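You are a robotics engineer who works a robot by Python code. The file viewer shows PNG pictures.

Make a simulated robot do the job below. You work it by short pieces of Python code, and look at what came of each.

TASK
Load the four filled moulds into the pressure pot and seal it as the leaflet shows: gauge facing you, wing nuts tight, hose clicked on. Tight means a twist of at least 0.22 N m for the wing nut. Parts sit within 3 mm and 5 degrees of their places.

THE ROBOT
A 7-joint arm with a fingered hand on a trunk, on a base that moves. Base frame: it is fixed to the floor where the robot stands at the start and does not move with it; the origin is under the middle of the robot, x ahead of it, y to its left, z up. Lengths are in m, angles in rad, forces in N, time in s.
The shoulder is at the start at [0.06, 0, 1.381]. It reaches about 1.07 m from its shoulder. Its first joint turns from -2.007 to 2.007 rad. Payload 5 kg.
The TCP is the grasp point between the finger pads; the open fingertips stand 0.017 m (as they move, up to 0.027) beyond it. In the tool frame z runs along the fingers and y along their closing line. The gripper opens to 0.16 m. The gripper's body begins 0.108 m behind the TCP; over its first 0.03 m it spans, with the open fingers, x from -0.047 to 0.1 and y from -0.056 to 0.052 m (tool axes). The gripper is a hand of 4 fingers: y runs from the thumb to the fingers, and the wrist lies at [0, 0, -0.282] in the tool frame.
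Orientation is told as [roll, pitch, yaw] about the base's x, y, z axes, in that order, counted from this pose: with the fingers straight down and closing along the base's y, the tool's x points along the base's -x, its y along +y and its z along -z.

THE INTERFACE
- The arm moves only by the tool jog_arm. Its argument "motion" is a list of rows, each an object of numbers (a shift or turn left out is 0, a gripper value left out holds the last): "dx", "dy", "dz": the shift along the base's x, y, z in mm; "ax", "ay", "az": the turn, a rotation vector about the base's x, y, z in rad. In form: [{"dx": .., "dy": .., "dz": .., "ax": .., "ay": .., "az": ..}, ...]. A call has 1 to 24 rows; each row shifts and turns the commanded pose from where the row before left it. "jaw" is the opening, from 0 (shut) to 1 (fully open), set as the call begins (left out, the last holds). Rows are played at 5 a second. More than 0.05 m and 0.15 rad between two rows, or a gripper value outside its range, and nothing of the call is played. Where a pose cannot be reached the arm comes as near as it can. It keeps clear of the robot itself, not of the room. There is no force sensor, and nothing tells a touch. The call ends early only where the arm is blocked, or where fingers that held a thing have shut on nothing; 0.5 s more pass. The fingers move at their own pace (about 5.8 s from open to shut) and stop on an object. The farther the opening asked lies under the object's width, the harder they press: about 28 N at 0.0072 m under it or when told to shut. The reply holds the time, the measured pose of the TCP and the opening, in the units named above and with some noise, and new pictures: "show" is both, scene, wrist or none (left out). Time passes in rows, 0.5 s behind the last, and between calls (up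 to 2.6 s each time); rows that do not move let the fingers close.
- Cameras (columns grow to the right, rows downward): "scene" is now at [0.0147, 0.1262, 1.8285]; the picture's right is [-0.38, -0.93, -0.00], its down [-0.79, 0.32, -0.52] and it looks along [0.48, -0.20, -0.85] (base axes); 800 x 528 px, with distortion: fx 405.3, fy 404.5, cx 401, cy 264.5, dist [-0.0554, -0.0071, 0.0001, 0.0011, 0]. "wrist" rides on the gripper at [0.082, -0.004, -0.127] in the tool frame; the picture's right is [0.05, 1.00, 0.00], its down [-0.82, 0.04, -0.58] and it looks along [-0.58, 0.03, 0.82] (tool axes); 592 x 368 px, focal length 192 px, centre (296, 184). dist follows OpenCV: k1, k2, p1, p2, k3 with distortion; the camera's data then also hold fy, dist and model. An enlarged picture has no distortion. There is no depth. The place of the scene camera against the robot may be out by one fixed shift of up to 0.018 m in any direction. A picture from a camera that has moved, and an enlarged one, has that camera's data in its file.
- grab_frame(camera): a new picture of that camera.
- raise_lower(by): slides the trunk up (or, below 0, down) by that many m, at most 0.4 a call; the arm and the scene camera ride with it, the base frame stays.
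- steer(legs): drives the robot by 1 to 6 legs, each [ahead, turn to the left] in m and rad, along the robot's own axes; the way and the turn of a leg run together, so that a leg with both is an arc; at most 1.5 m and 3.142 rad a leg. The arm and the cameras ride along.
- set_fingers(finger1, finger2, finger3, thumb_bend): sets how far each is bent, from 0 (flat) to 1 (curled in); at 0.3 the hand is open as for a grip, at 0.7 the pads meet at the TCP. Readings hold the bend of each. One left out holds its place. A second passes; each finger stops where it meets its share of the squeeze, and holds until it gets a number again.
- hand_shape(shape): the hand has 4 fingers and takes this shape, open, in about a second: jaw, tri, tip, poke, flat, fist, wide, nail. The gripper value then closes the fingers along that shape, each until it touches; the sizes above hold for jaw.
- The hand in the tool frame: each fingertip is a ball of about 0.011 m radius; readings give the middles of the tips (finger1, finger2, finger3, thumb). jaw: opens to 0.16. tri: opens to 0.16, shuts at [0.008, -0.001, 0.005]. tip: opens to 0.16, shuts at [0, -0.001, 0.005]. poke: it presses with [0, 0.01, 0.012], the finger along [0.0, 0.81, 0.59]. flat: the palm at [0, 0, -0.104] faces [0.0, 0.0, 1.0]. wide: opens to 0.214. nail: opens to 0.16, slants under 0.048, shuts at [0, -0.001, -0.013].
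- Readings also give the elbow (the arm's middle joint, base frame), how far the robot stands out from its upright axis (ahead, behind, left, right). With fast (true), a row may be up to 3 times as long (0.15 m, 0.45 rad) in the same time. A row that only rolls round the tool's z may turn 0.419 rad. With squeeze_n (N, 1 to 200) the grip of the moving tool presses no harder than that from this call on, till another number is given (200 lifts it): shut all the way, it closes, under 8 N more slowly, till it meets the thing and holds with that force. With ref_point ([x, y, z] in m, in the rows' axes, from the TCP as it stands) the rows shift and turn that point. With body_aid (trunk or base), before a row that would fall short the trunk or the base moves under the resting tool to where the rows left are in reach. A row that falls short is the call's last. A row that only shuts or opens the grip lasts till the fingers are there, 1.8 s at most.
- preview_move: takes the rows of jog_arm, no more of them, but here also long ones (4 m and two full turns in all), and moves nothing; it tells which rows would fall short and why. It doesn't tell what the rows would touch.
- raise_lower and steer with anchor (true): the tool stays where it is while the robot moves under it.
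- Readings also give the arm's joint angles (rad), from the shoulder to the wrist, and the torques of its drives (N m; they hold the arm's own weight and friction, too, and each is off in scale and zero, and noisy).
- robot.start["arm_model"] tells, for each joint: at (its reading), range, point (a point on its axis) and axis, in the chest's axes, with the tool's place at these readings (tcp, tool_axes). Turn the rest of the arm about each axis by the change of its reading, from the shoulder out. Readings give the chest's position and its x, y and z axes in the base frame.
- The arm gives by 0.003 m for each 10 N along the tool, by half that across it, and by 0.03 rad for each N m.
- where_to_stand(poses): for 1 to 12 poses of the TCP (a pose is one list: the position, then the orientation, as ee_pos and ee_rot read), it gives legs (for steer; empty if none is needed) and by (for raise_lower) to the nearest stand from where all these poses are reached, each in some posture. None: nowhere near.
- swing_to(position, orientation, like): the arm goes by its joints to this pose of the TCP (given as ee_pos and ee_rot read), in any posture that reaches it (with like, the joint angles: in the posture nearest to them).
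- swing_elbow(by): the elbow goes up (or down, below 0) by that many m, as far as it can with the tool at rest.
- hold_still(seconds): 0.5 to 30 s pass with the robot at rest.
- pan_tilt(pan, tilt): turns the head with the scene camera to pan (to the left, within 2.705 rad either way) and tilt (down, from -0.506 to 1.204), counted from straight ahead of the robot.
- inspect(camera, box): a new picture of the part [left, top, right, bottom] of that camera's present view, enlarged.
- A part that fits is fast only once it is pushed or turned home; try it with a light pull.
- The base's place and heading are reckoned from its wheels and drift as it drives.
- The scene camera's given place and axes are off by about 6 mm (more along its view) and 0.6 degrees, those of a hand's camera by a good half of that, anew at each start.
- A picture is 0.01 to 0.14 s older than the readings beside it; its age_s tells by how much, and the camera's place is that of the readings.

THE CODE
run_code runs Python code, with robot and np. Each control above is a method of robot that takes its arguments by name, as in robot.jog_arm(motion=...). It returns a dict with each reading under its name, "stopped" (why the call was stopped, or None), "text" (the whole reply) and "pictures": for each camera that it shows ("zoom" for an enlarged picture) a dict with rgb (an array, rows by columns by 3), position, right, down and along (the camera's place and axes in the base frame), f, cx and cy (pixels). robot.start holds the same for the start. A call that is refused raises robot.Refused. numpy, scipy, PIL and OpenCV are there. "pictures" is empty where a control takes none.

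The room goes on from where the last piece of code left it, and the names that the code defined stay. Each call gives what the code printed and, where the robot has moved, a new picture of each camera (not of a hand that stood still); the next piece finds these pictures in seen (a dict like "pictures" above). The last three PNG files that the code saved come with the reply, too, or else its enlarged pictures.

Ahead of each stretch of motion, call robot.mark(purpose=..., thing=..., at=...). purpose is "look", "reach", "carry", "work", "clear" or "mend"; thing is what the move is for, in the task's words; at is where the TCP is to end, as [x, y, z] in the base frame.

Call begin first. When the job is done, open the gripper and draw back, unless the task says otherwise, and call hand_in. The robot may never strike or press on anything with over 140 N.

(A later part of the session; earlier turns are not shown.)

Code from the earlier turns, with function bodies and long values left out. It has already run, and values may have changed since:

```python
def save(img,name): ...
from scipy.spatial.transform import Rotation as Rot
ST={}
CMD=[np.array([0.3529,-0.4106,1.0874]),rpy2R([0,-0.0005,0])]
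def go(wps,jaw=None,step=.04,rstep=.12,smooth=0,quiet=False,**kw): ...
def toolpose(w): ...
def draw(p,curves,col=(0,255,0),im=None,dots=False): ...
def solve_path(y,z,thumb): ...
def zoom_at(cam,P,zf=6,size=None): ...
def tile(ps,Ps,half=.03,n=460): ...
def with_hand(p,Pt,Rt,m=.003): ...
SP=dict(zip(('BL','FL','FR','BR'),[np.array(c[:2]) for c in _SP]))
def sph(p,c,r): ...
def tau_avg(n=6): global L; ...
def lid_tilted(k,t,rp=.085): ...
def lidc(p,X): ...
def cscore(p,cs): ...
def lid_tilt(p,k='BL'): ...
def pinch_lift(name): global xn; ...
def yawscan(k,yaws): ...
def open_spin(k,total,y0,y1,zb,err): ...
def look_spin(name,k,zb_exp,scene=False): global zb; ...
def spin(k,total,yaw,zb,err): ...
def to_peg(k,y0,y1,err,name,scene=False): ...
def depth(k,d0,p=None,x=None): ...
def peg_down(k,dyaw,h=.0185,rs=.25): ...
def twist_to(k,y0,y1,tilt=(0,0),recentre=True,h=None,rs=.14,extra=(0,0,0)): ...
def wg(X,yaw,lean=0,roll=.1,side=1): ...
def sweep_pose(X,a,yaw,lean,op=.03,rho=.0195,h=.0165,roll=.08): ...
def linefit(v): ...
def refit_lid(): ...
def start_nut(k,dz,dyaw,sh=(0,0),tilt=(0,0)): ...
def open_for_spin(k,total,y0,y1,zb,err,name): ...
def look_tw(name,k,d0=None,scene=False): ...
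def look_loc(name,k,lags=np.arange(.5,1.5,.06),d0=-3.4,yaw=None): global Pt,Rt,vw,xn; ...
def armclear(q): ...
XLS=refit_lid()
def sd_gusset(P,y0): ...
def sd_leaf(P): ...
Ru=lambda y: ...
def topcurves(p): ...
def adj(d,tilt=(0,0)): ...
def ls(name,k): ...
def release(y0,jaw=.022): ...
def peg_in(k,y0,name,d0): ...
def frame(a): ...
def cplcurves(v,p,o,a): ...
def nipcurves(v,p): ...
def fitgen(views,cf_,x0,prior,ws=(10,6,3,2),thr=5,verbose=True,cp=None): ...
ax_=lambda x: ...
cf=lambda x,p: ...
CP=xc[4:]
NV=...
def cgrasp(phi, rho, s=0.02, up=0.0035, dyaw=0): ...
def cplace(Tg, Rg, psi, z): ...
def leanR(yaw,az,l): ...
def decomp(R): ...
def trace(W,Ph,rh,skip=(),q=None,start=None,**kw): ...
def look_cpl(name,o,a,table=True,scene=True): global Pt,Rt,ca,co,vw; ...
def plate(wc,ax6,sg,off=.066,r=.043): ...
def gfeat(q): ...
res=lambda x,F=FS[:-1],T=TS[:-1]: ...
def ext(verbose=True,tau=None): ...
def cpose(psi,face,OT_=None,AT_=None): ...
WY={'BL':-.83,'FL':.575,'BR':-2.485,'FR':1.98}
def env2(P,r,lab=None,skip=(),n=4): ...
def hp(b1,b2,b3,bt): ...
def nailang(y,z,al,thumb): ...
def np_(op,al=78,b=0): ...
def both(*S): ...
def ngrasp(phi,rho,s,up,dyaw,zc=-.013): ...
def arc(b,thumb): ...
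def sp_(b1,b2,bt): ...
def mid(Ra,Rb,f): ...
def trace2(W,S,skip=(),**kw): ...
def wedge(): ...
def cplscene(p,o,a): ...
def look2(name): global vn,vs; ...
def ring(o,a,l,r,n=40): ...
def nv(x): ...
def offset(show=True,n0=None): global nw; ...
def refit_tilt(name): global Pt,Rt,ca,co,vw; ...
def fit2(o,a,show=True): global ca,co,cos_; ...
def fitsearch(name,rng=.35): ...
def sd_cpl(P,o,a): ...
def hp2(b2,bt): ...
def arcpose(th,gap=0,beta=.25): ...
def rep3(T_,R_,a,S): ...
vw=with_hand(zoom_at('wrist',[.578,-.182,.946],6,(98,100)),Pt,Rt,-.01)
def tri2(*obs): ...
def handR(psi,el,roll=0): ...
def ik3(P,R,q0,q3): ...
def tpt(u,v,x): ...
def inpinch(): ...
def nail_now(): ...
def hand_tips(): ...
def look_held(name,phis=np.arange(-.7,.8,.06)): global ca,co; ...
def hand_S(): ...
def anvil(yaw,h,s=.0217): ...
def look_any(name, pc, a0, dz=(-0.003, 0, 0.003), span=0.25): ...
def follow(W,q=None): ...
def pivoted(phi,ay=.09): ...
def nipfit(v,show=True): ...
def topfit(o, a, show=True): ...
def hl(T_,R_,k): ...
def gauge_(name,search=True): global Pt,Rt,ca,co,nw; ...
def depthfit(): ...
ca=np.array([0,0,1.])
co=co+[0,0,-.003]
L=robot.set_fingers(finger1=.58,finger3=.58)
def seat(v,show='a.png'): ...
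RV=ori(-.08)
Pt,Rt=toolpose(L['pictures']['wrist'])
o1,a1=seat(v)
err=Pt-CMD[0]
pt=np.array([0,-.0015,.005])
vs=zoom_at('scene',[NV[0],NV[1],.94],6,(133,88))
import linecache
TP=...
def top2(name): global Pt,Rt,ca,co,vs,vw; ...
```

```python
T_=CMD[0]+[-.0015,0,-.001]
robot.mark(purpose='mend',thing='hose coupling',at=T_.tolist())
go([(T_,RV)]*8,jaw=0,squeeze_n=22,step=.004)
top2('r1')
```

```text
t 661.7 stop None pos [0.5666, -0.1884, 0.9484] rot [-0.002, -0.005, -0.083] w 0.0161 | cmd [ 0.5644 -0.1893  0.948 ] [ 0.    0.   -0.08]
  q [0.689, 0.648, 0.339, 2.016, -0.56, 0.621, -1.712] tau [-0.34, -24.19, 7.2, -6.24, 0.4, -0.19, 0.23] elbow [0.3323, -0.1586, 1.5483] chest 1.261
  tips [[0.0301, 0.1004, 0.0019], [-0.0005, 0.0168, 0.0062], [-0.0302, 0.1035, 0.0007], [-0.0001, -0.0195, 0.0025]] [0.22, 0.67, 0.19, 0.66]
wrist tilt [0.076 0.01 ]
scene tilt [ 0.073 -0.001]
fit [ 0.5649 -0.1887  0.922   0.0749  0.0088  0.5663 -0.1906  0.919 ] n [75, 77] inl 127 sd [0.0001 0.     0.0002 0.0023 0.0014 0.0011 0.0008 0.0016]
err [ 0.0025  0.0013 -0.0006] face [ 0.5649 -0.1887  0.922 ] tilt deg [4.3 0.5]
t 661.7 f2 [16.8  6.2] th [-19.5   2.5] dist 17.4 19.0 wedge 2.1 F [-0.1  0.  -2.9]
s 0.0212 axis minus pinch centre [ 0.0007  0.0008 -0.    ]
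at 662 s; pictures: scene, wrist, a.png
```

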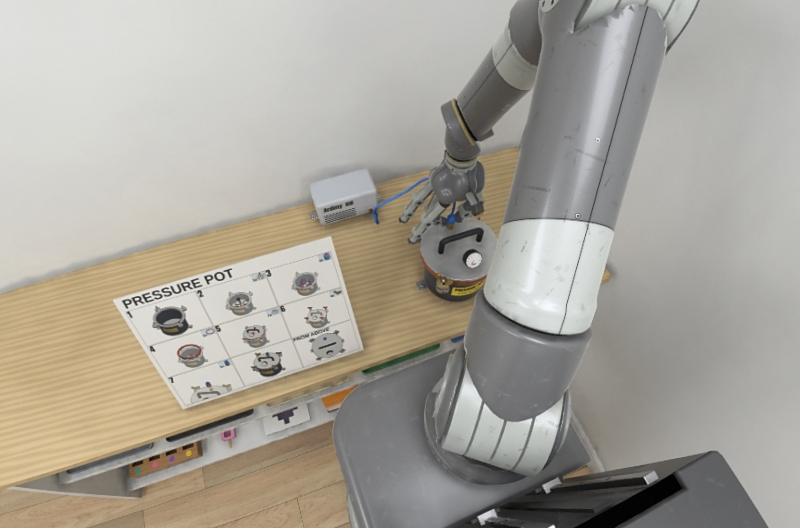

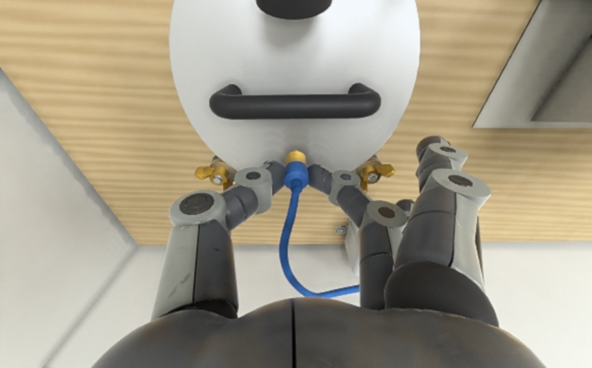

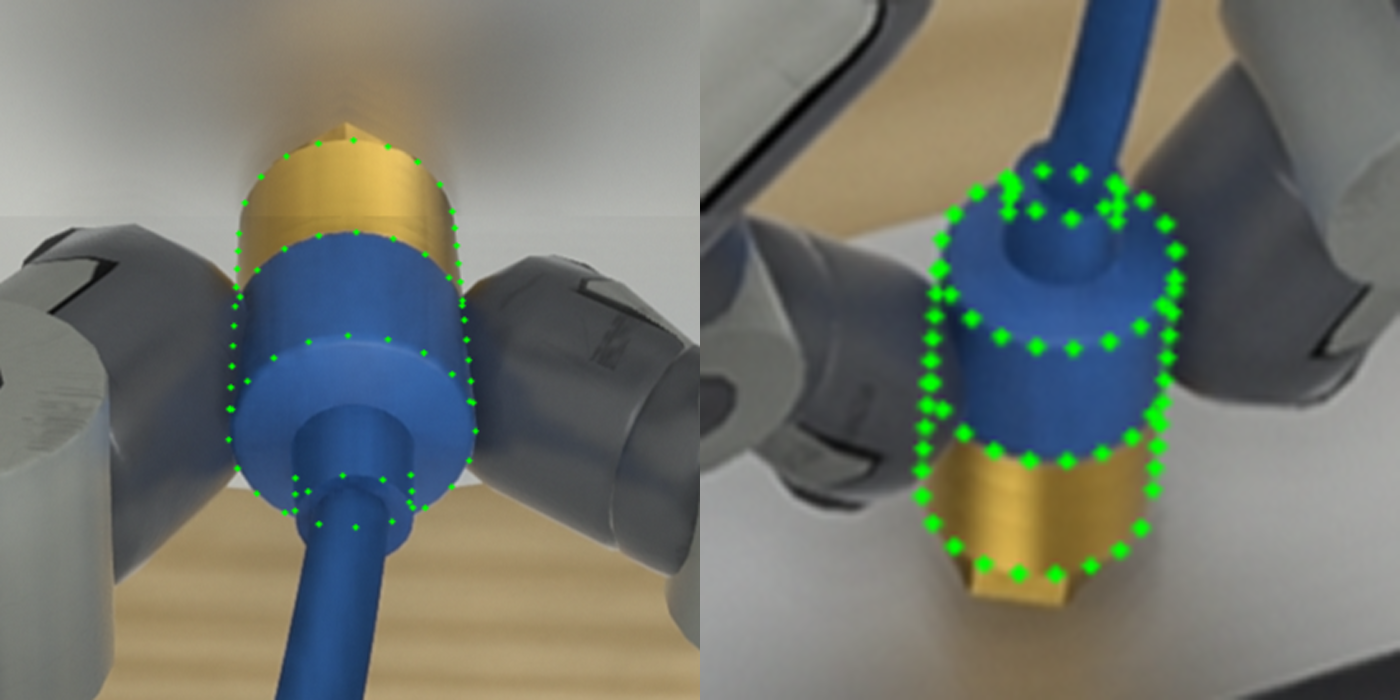

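```python
T0_=CMD[0].copy();RV2=Rot.from_rotvec([0,-.075,0]).as_matrix()@RV
Ta=T0_+RV@pt-RV2@pt+[-.002,-.0002,-.003];T_=Ta+[0,0,-.0065]
robot.mark(purpose='mend',thing='hose coupling',at=T_.tolist())
go([(Ta,RV2,.0013),(T_,RV2)],step=.0022)
top2('r2')
```

```text
t 663.2 stop None pos [0.5636, -0.1883, 0.9456] rot [0.0, -0.084, -0.083] w 0.0162 | cmd [ 0.562  -0.1895  0.9385] [ 0.006  -0.0748 -0.0802]
  q [0.712, 0.625, 0.339, 2.082, -0.545, 0.483, -1.67] tau [-0.22, -14.68, 3.05, -0.2, 0.26, 0.62, 0.3] elbow [0.3247, -0.1554, 1.5533] chest 1.2619
  tips [[0.0298, 0.0974, 0.0032], [-0.0005, 0.0168, 0.0062], [-0.0295, 0.1, 0.0031], [-0.0001, -0.0195, 0.0025]] [0.25, 0.67, 0.22, 0.66]
wrist tilt [-0.009  0.015]
scene tilt [-0.016  0.003]
fit [ 0.5662 -0.1899  0.9199 -0.0102  0.0135  0.5663 -0.1905  0.9175] n [76, 79] inl 115 sd [0.0001 0.     0.0002 0.0024 0.0015 0.0017 0.0012 0.0027]
err [0.0037 0.0003 0.006 ] face [ 0.5662 -0.1899  0.9199] tilt deg [-0.6  0.8]
t 663.2 f2 [16.8  6.2] th [-19.5   2.5] dist 17.2 19.2 wedge 1.5 F [ 2.9  1.1 15.8]
s 0.0202 axis minus pinch centre [ 0.0005  0.001  -0.    ]
at 663 s; pictures: scene, wrist, a.png
```

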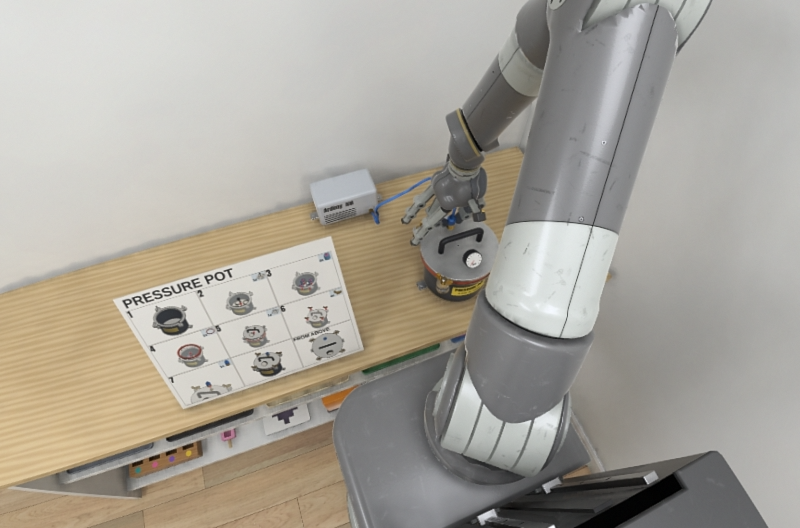

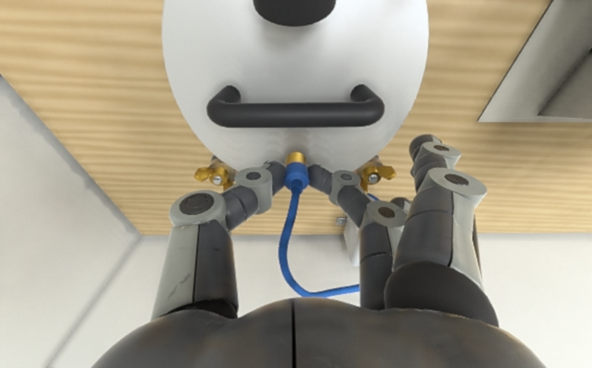

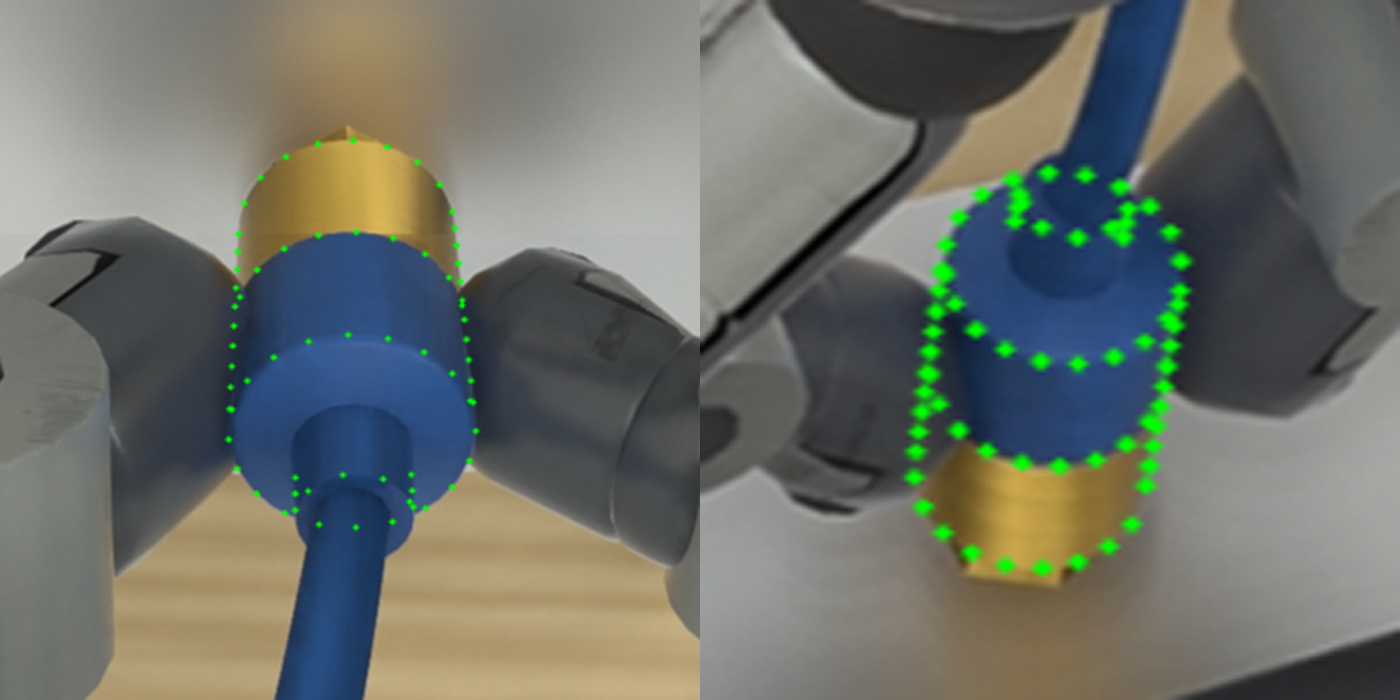

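```python
T_=CMD[0]+[0.0003,0,.0095]
robot.mark(purpose='work',thing='hose coupling',at=T_.tolist())
go([(T_,RV2)],step=.0024)
top2('r3')
save(tile([ST[k]['vs'] for k in('r0','r2','r3')],[[NV[0],NV[1],.925]]*3,.018,500),'b.png')
```

```text
t 664.2 stop None pos [0.5646, -0.1883, 0.9462] rot [0.003, -0.078, -0.081] w 0.0157 | cmd [ 0.5623 -0.1895  0.948 ] [ 0.006  -0.0748 -0.0802]
  q [0.717, 0.618, 0.344, 2.084, -0.541, 0.492, -1.677] tau [1.08, -25.29, 6.46, -3.92, 0.54, 0.69, 0.19] elbow [0.3216, -0.1552, 1.5522] chest 1.2603
  tips [[0.0298, 0.0974, 0.0032], [-0.0005, 0.0168, 0.0062], [-0.0295, 0.1, 0.0031], [-0.0003, -0.0202, 0.0024]] [0.25, 0.67, 0.22, 0.66]
wrist tilt [-0.013  0.013]
scene tilt [-0.021 -0.004]
fit [ 0.5661 -0.1891  0.92   -0.0138  0.0117  0.5654 -0.1899  0.919 ] n [78, 80] inl 122 sd [0.0001 0.     0.0002 0.0021 0.0013 0.0013 0.0009 0.0019]
err [ 0.0033  0.0013 -0.0021] face [ 0.5661 -0.1891  0.92  ] tilt deg [-0.8  0.7]
t 664.2 f2 [16.8  6.2] th [-20.2   2.4] dist 17.4 19.6 wedge 1.5 F [ 5.4 -0.4 -9.5]
s 0.0216 axis minus pinch centre [ 0.0005  0.0011 -0.    ]
at 664 s; pictures: scene, wrist, a.png, b.png
```

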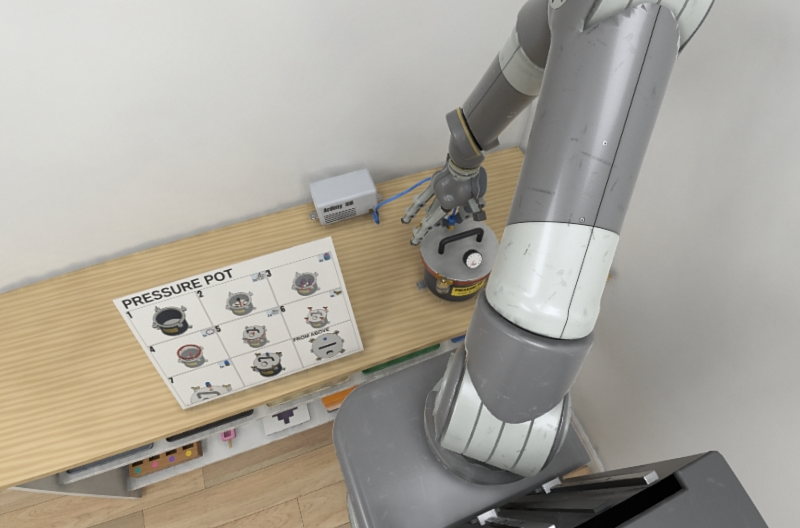

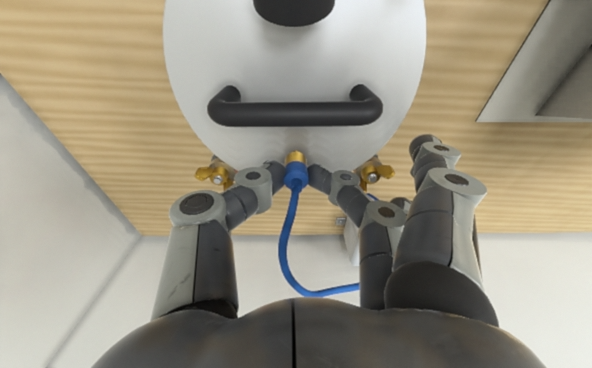

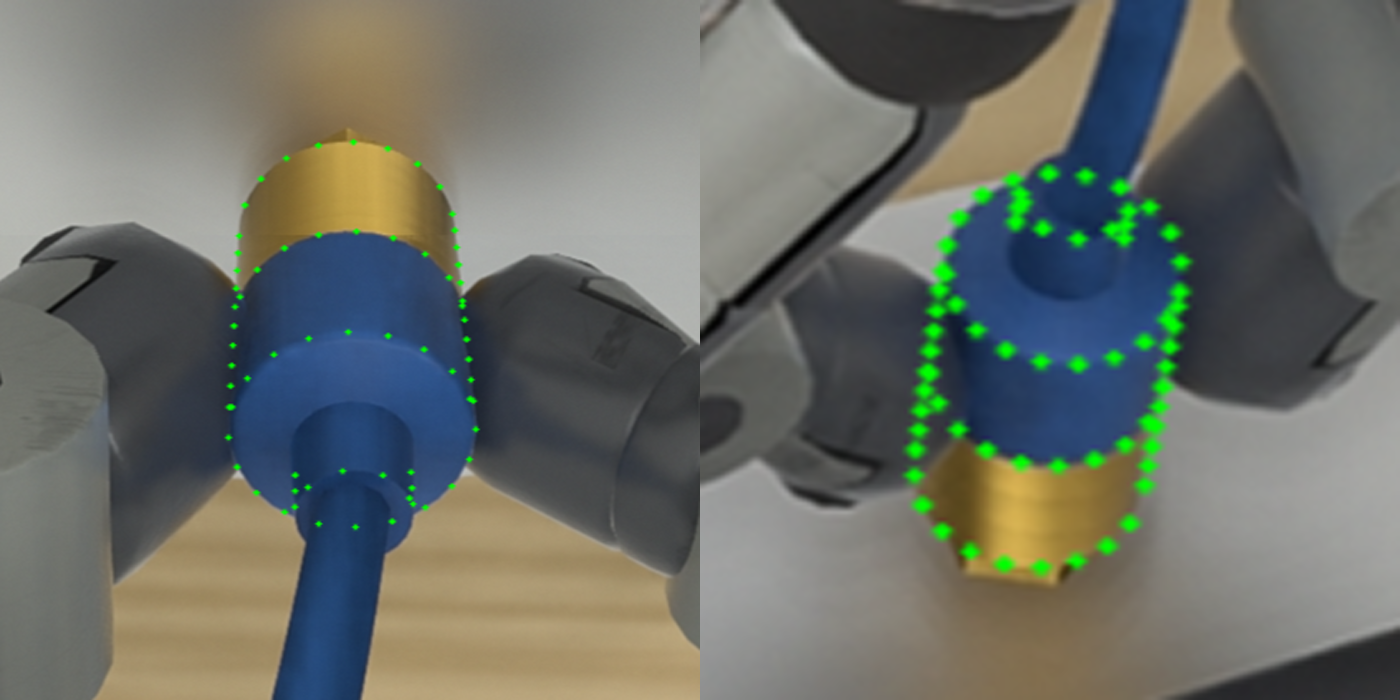

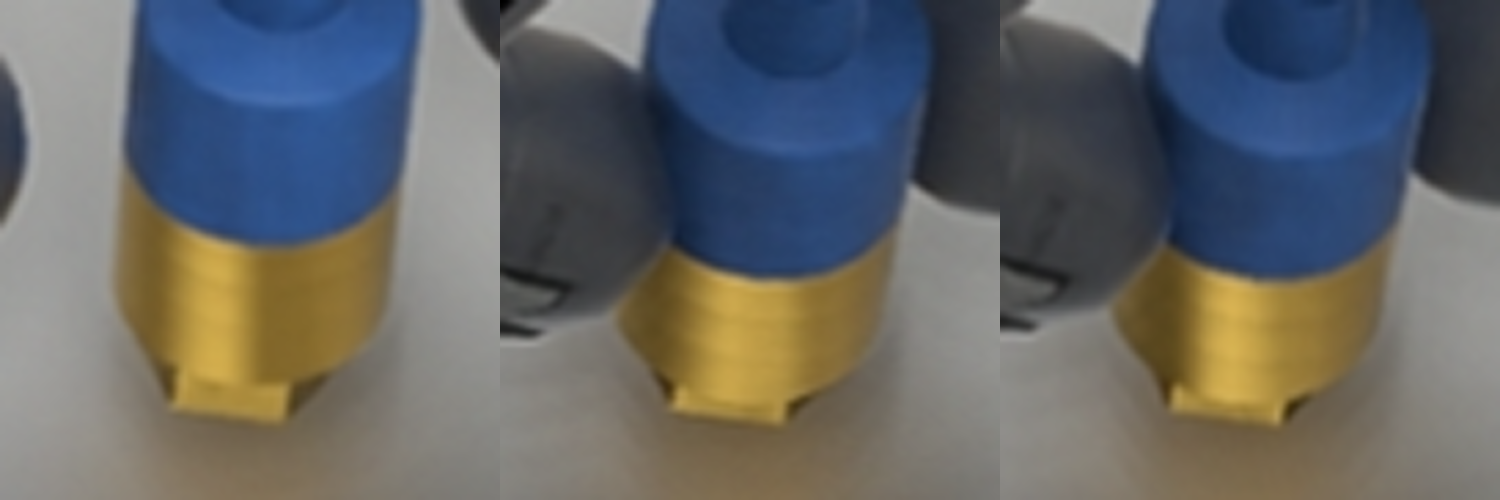

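```python
ks=('h12','h13','h14','h15','r0','r2','r3')
save(np.vstack([tile([ST[k]['vs'] for k in kk],[[NV[0],NV[1],.92]]*4,.014,380) for kk in(('h12','h13','h14','h15'),('r0','r1','r2','r3'))]),'b.png')
for k in ks:
    v=ST[k]['vs'];a=ST[k]['c'][1]
    def cf(x,p):
        n=np.r_[x[:2],.934];o=n+[0,0,-.007]+a*(x[2]+.007);return [c for c in nipcurves(nv(n),p)[3:] if c[0,2]<.917]+cplcurves(CP,p,o,a)
    C=[np.r_[NV[:2]+[i,j],h] for i in(-.001,-.0005,0,.0005,.001) for j in(-.0005,0,.0005) for h in np.arange(-.016,-.008,.0005)]
    x0=C[int(cscore(v,[cf(c,v) for c in C]).argmax())]
    x,_=fitgen([v],cf,x0,[.002]*3,ws=(3,2,2),cp=[1e-6]*6,verbose=False);print(k,x)
```

```text
h12 [ 0.5645 -0.1891 -0.0153]
h13 [ 0.5645 -0.189  -0.0156]
h14 [ 0.5643 -0.1889 -0.0149]
h15 [ 0.5645 -0.1887 -0.015 ]
r0 [ 0.5645 -0.1892 -0.0115]
r2 [ 0.5641 -0.189  -0.013 ]
r3 [ 0.5642 -0.1889 -0.0131]
at 664 s; pictures: b.png
```

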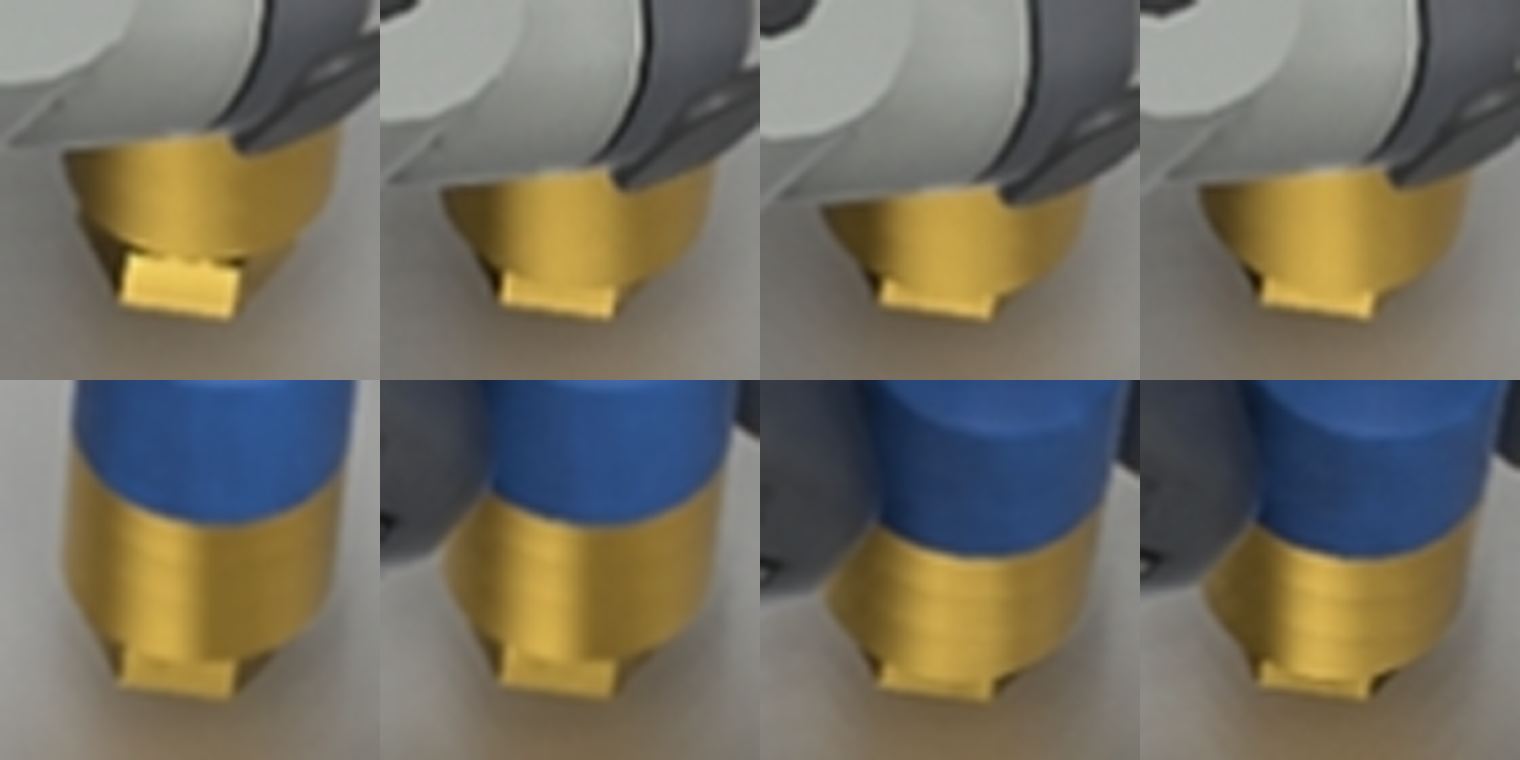

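```python
def depth_of(k):
    v=ST[k]['vs'];a=ST[k]['c'][1]
    def cf(x,p):
        n=np.r_[x[:2],.934];o=n+[0,0,-.007]+a*(x[2]+.007);return [c for c in nipcurves(nv(n),p)[3:] if c[0,2]<.917]+cplcurves(CP,p,o,a)
    C=[np.r_[NV[:2]+[i,j],h] for i in(-.001,-.0005,0,.0005,.001) for j in(-.0005,0,.0005) for h in np.arange(-.016,-.006,.0005)]
    x0=C[int(cscore(v,[cf(c,v) for c in C]).argmax())]
    x,_=fitgen([v],cf,x0,[.002]*3,ws=(3,2,2),cp=[1e-6]*6,verbose=False);print(k,'nipple, depth',x)
T_=CMD[0]+[0.0006,0,.0035]
robot.mark(purpose='work',thing='hose coupling',at=T_.tolist())
go([(T_,RV2)],step=.0013)
top2('r4');depth_of('r4')
save(tile([ST[k]['vs'] for k in('r2','r3','r4')],[[NV[0],NV[1],.925]]*3,.018,500),'b.png')
```

```text
t 665.3 stop None pos [0.5651, -0.1883, 0.9475] rot [0.005, -0.078, -0.081] w 0.0144 | cmd [ 0.5629 -0.1895  0.9515] [ 0.006  -0.0748 -0.0802]
  q [0.719, 0.616, 0.347, 2.086, -0.541, 0.496, -1.681] tau [0.25, -27.05, 7.74, -6.07, 0.68, 0.26, 0.17] elbow [0.3205, -0.1582, 1.557] chest 1.2606
  tips [[0.0298, 0.0974, 0.0032], [-0.0005, 0.0168, 0.0062], [-0.0295, 0.1, 0.0031], [0.0001, -0.0206, 0.004]] [0.25, 0.67, 0.22, 0.66]
wrist tilt [-0.032  0.021]
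scene tilt [-0.037  0.005]
fit [ 0.5659 -0.1888  0.9206 -0.0335  0.0194  0.5659 -0.1902  0.9193] n [73, 79] inl 127 sd [0.0001 0.     0.0002 0.0021 0.0014 0.0013 0.0009 0.0019]
err [ 0.0022  0.0021 -0.0044] face [ 0.5659 -0.1888  0.9206] tilt deg [-1.9  1.1]
t 665.3 f2 [16.8  6.2] th [-20.6   4. ] dist 17.8 19.6 wedge 1.5 F [  3.3  -1.2 -13.4]
s 0.0214 axis minus pinch centre [ 0.0005  0.0009 -0.    ]
r4 nipple, depth [ 0.5644 -0.1891 -0.0125]
at 665 s; pictures: scene, wrist, a.png, b.png
```

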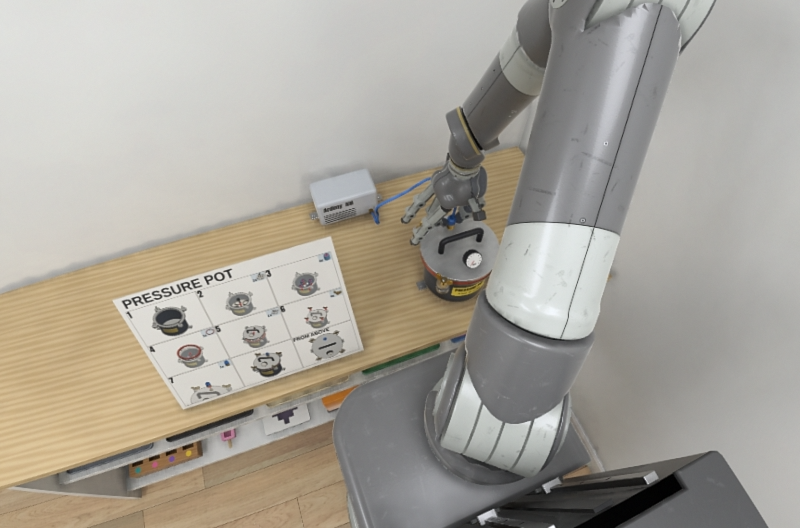

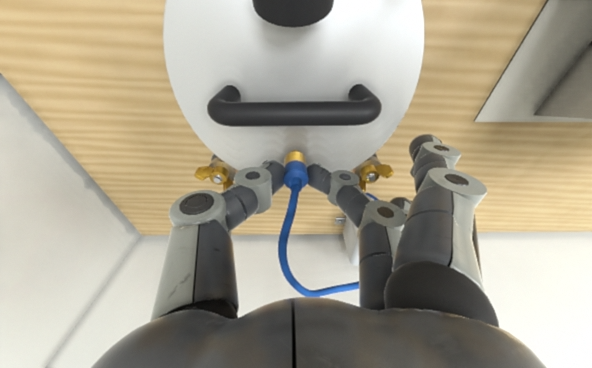

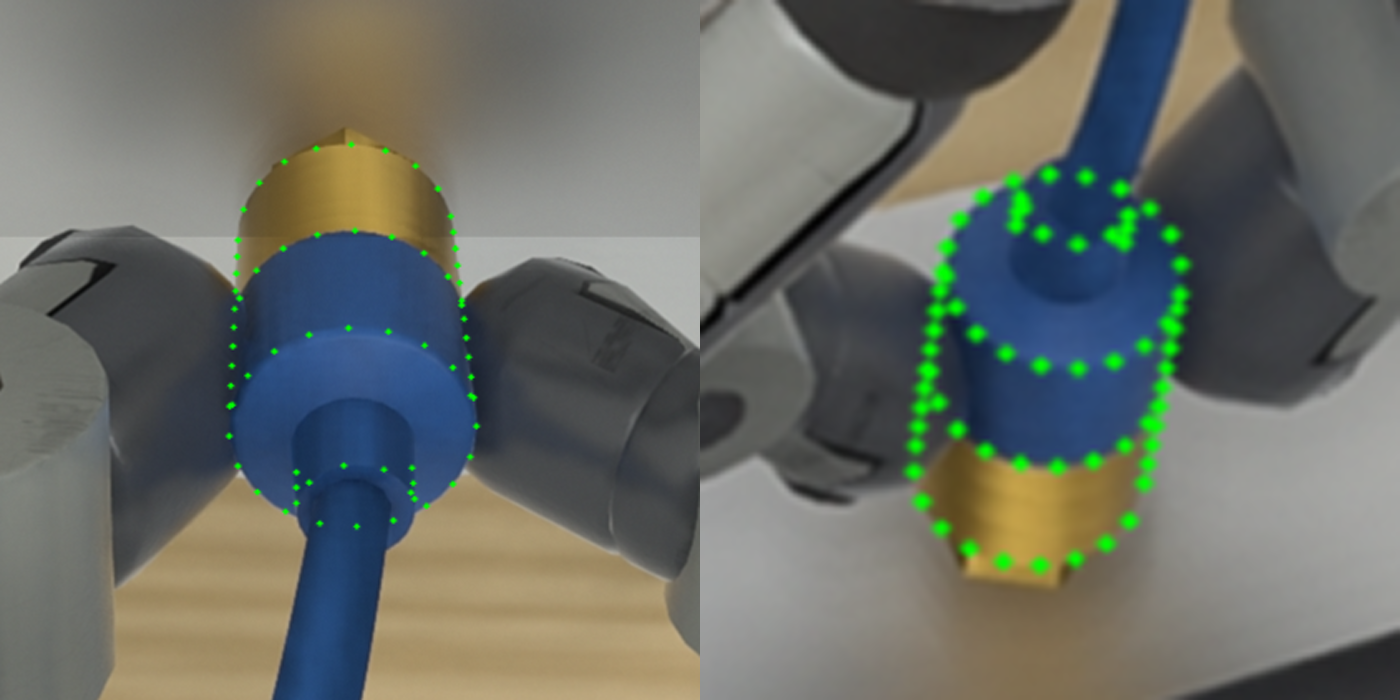

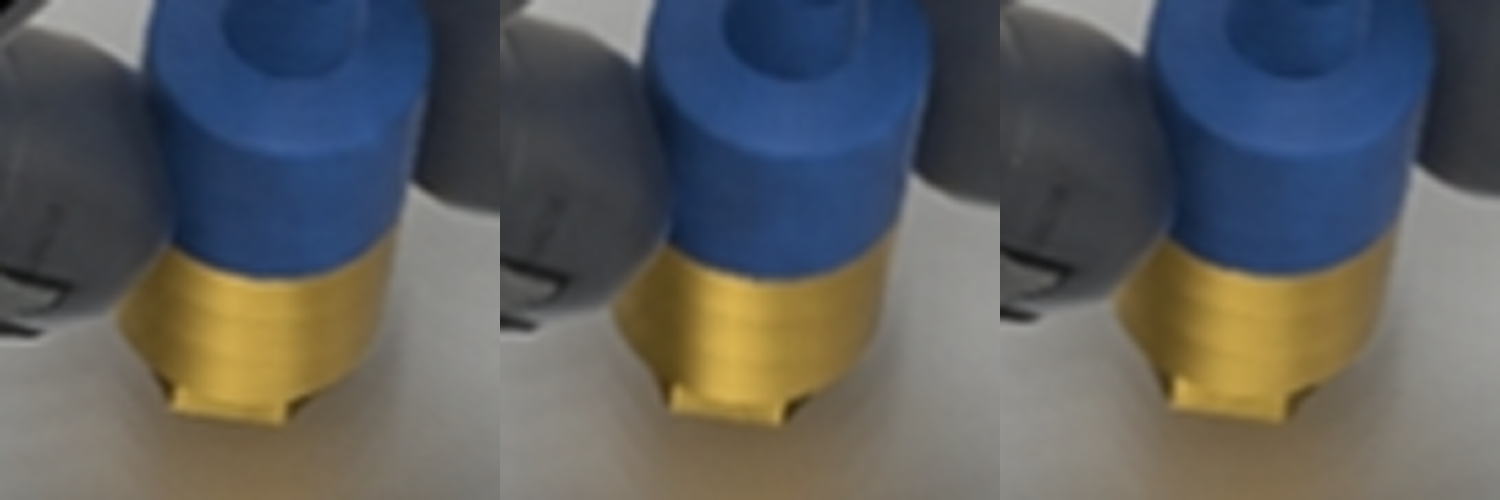

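```python
Ta=np.array([CMD[0][0]+.0003,CMD[0][1]-.0002,.9435]);T_=np.r_[Ta[:2],.9325]
robot.mark(purpose='work',thing='hose coupling',at=T_.tolist())
go([(Ta,RV2,.003),(T_,RV2)],jaw=0,squeeze_n=28,step=.0022)
top2('r5');depth_of('r5')
save(tile([ST[k]['vs'] for k in('r2','r4','r5')],[[NV[0],NV[1],.925]]*3,.018,500),'b.png')
```

```text
t 667.1 stop None pos [0.5649, -0.1893, 0.9446] rot [0.002, -0.086, -0.079] w 0.0159 | cmd [ 0.5632 -0.1897  0.9325] [ 0.006  -0.0748 -0.0802]
  q [0.716, 0.63, 0.34, 2.079, -0.545, 0.48, -1.672] tau [0.42, -9.55, 2.17, 1.45, 0.22, 0.21, 0.27] elbow [0.3246, -0.159, 1.556] chest 1.261
  tips [[0.03, 0.0937, 0.0041], [-0.0001, 0.0168, 0.0048], [-0.0295, 0.1, 0.0031], [-0.0002, -0.0173, 0.0024]] [0.28, 0.67, 0.22, 0.66]
wrist tilt [0.013 0.003]
scene tilt [ 0.002 -0.015]
fit [ 0.5648 -0.1891  0.9208  0.0112  0.002   0.5665 -0.1907  0.9169] n [71, 69] inl 98 sd [0.0001 0.     0.0002 0.0023 0.0015 0.0023 0.0015 0.0035]
err [0.002  0.0008 0.0119] face [ 0.5648 -0.1891  0.9208] tilt deg [0.6 0.1]
t 667.1 f2 [16.8  4.8] th [-17.3   2.4] dist 16.9 17.2 wedge 2.0 F [ 0.5  2.3 29. ]
s 0.0201 axis minus pinch centre [ 0.0006  0.0001 -0.0001]
r5 nipple, depth [ 0.5644 -0.189  -0.0134]
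at 667 s; pictures: scene, wrist, a.png, b.png
```

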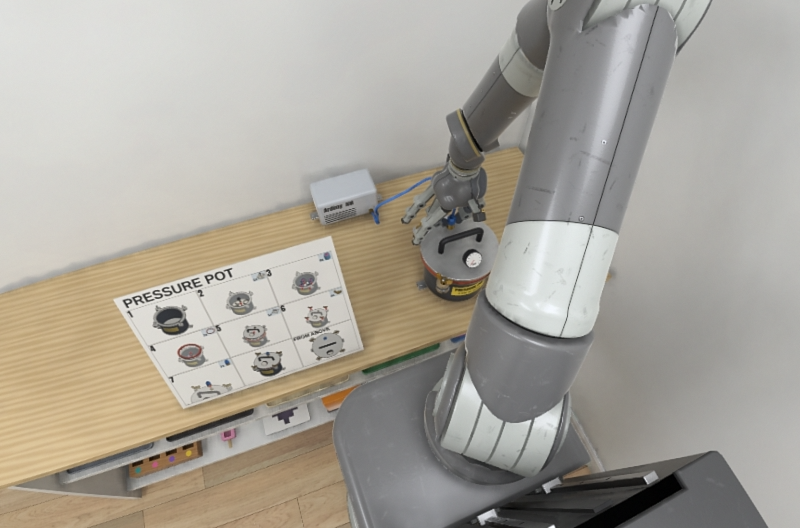

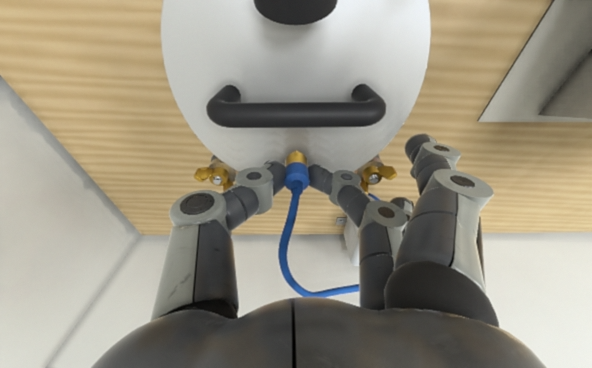

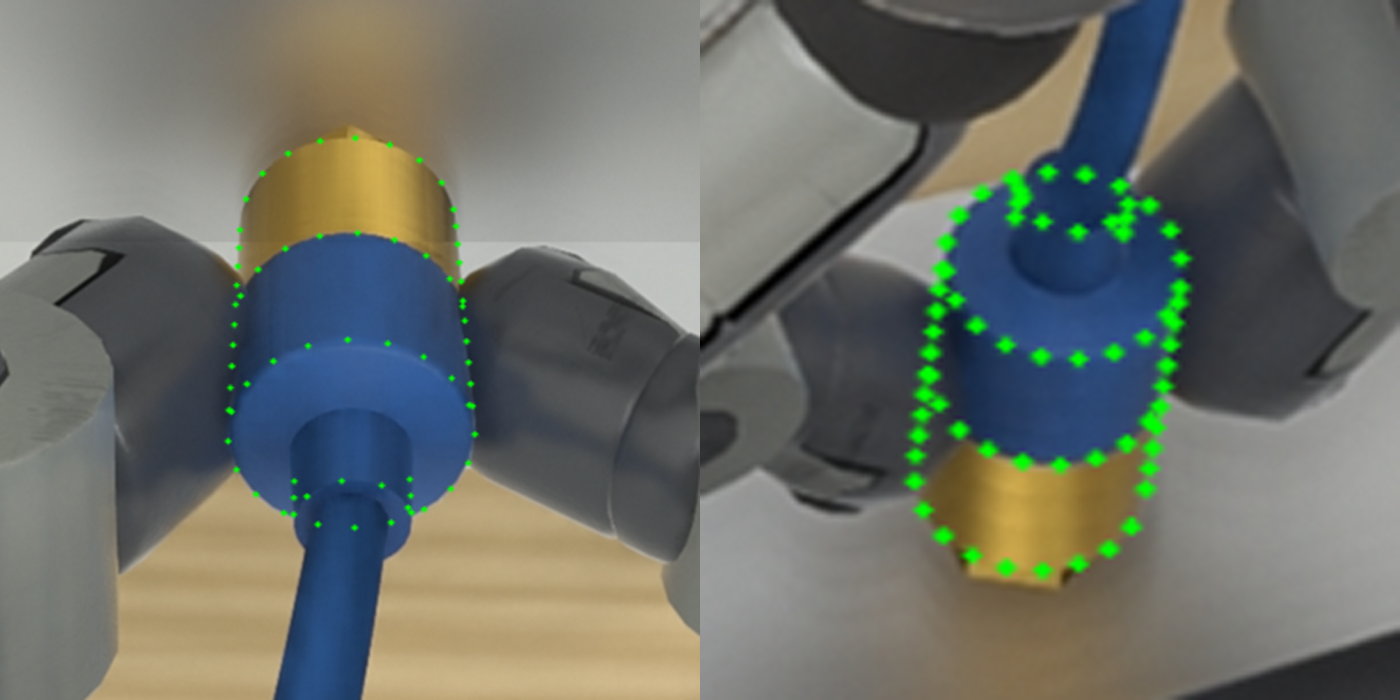

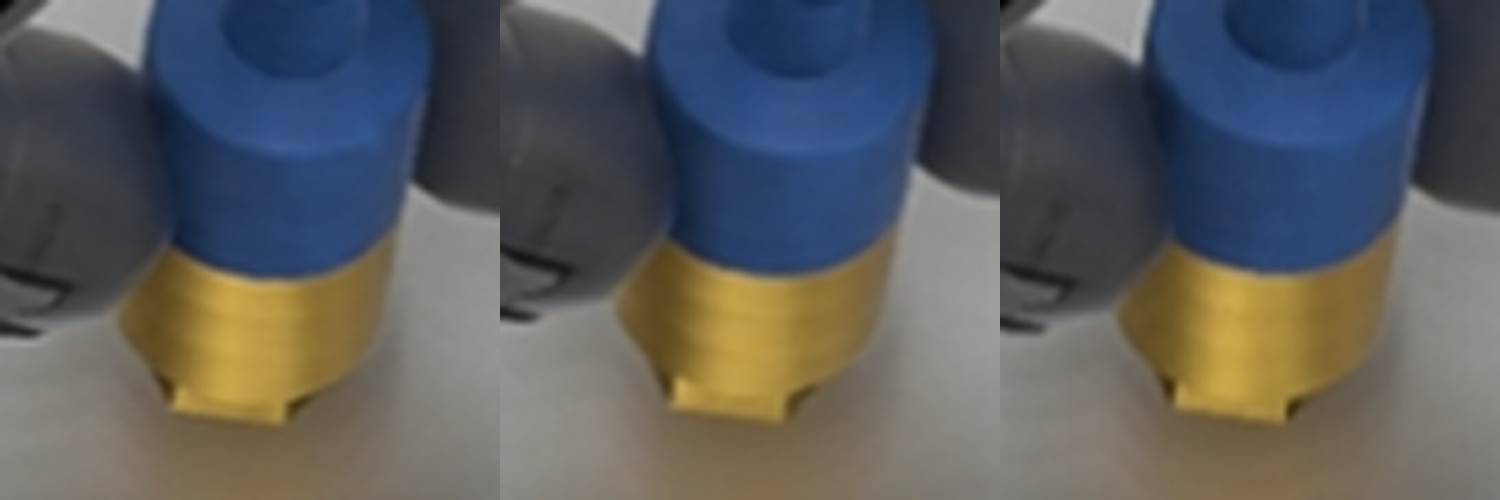

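```python
Ta=np.r_[CMD[0][:2],.9435];TE=np.array([.535,-.19,1.09])
robot.mark(purpose='clear',thing='hose coupling',at=TE.tolist())
go([(Ta,RV2)],step=.004,quiet=True);ext()
go([(Ta,RV2)]*4+[(Ta+[0,0,.03],RV2,.008),(TE,RV2,.018)],jaw=.4,step=.018);ext()
top2('r6');depth_of('r6')
save(tile([ST[k]['vs'] for k in('r0','r5','r6')],[[NV[0],NV[1],.935]]*3,.028,500),'b.png')
```

```text
force on tool [2.5 0.  0.3] dtau [ 1.    0.48 -0.65  1.82  0.09  0.5  -0.04] resid [ 0.51 -0.23  0.08  0.44  0.12 -0.1  -0.04]
t 672.8 stop None pos [0.5361, -0.1878, 1.0895] rot [0.002, -0.079, -0.084] w 0.0633 | cmd [ 0.535 -0.19   1.09 ] [ 0.006  -0.0748 -0.0802]
  q [0.918, 0.284, 0.527, 2.124, -0.391, 0.82, -1.986] tau [-0.89, -15.45, 5.19, -7.71, 0.47, -0.32, 0.27] elbow [0.224, -0.0986, 1.6227] chest 1.26
  tips [[0.0297, 0.1252, -0.015], [0.0002, 0.0417, 0.0057], [-0.0297, 0.1214, -0.0122], [0.0, -0.0437, 0.0039]] [0.01, 0.54, 0.03, 0.54]
force on tool [-0.4 -0.1  2.6] dtau [-0.67  1.17 -0.55  0.4  -0.02 -0.    0.02] resid [-0.56  0.16 -0.51 -0.24 -0.05  0.04  0.02]
wrist tilt [0.018 0.001]
scene tilt [ 0.017 -0.01 ]
fit [ 0.5657 -0.189   0.9165  0.0171 -0.0021  0.5689 -0.1921  0.9132] n [118, 119] inl 213 sd [0.0002 0.     0.0005 0.0025 0.0018 0.0009 0.0007 0.0013]
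err [ 0.0013  0.0022 -0.0013] face [ 0.5657 -0.189   0.9165] tilt deg [ 1.  -0.1]
t 672.8 f2 [41.7  5.7] th [-43.7   3.9] dist 51.8 55.0 wedge -36.9 F [-0.4 -0.1  2.6]
s 0.1669 axis minus pinch centre [-0.0319  0.0021  0.003 ]
r6 nipple, depth [ 0.5646 -0.1892 -0.0134]
at 673 s; pictures: scene, wrist, a.png, b.png
```

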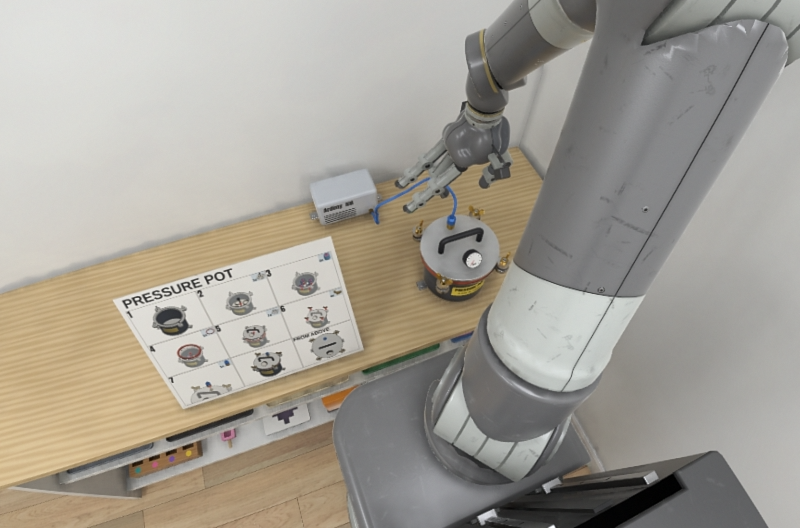

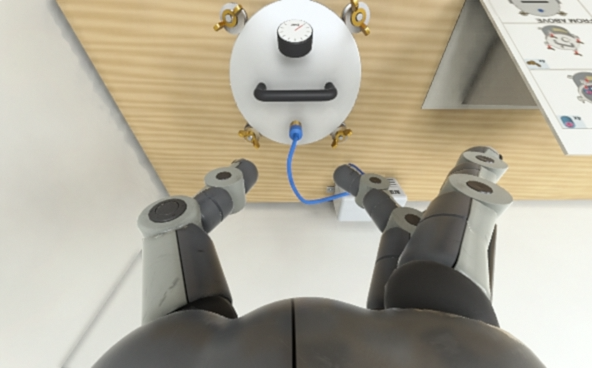

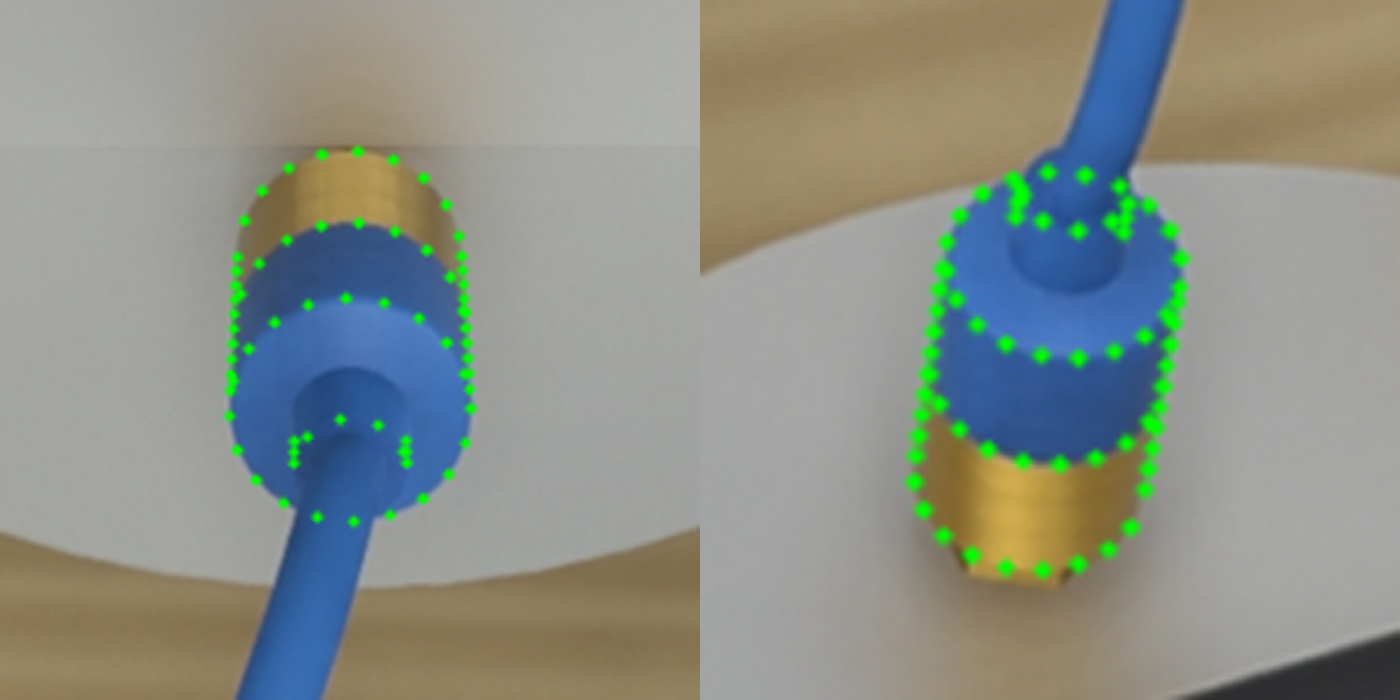

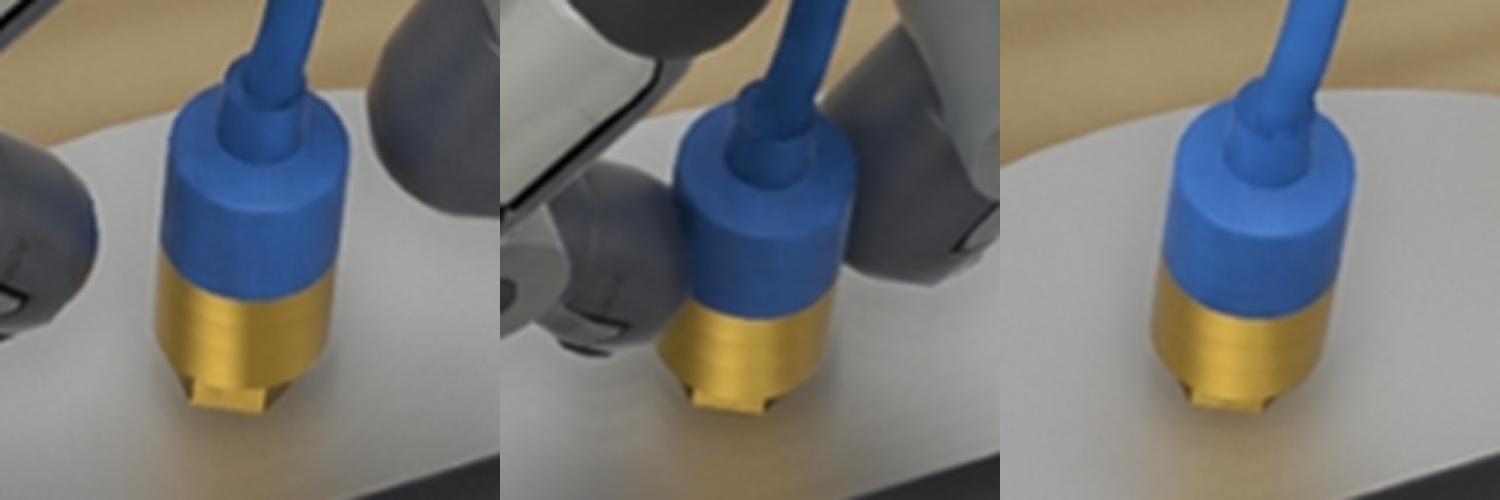

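```python
a=robot.inspect(camera='scene',box=[390,195,540,315])['pictures']['zoom'];save(a['rgb'],'a.png')
b=robot.inspect(camera='scene',box=[105,230,375,415])['pictures']['zoom'];save(b['rgb'],'b.png')
c=robot.inspect(camera='wrist',box=[170,0,420,160])['pictures']['zoom']
cs=[np.linspace(np.r_[p[:2],.936]-.02*np.array([np.cos(WY[k]),np.sin(WY[k]),0]),np.r_[p[:2],.936]+.02*np.array([np.cos(WY[k]),np.sin(WY[k]),0]),7) for k,p in SP.items()]
save(draw(c,cs,dots=True),'c.png');print(XLS)
```

```text
[ 0.5087 -0.1876  0.9079  0.0015 -0.0004 -0.0244]
at 673 s; pictures: a.png, b.png, c.png
```

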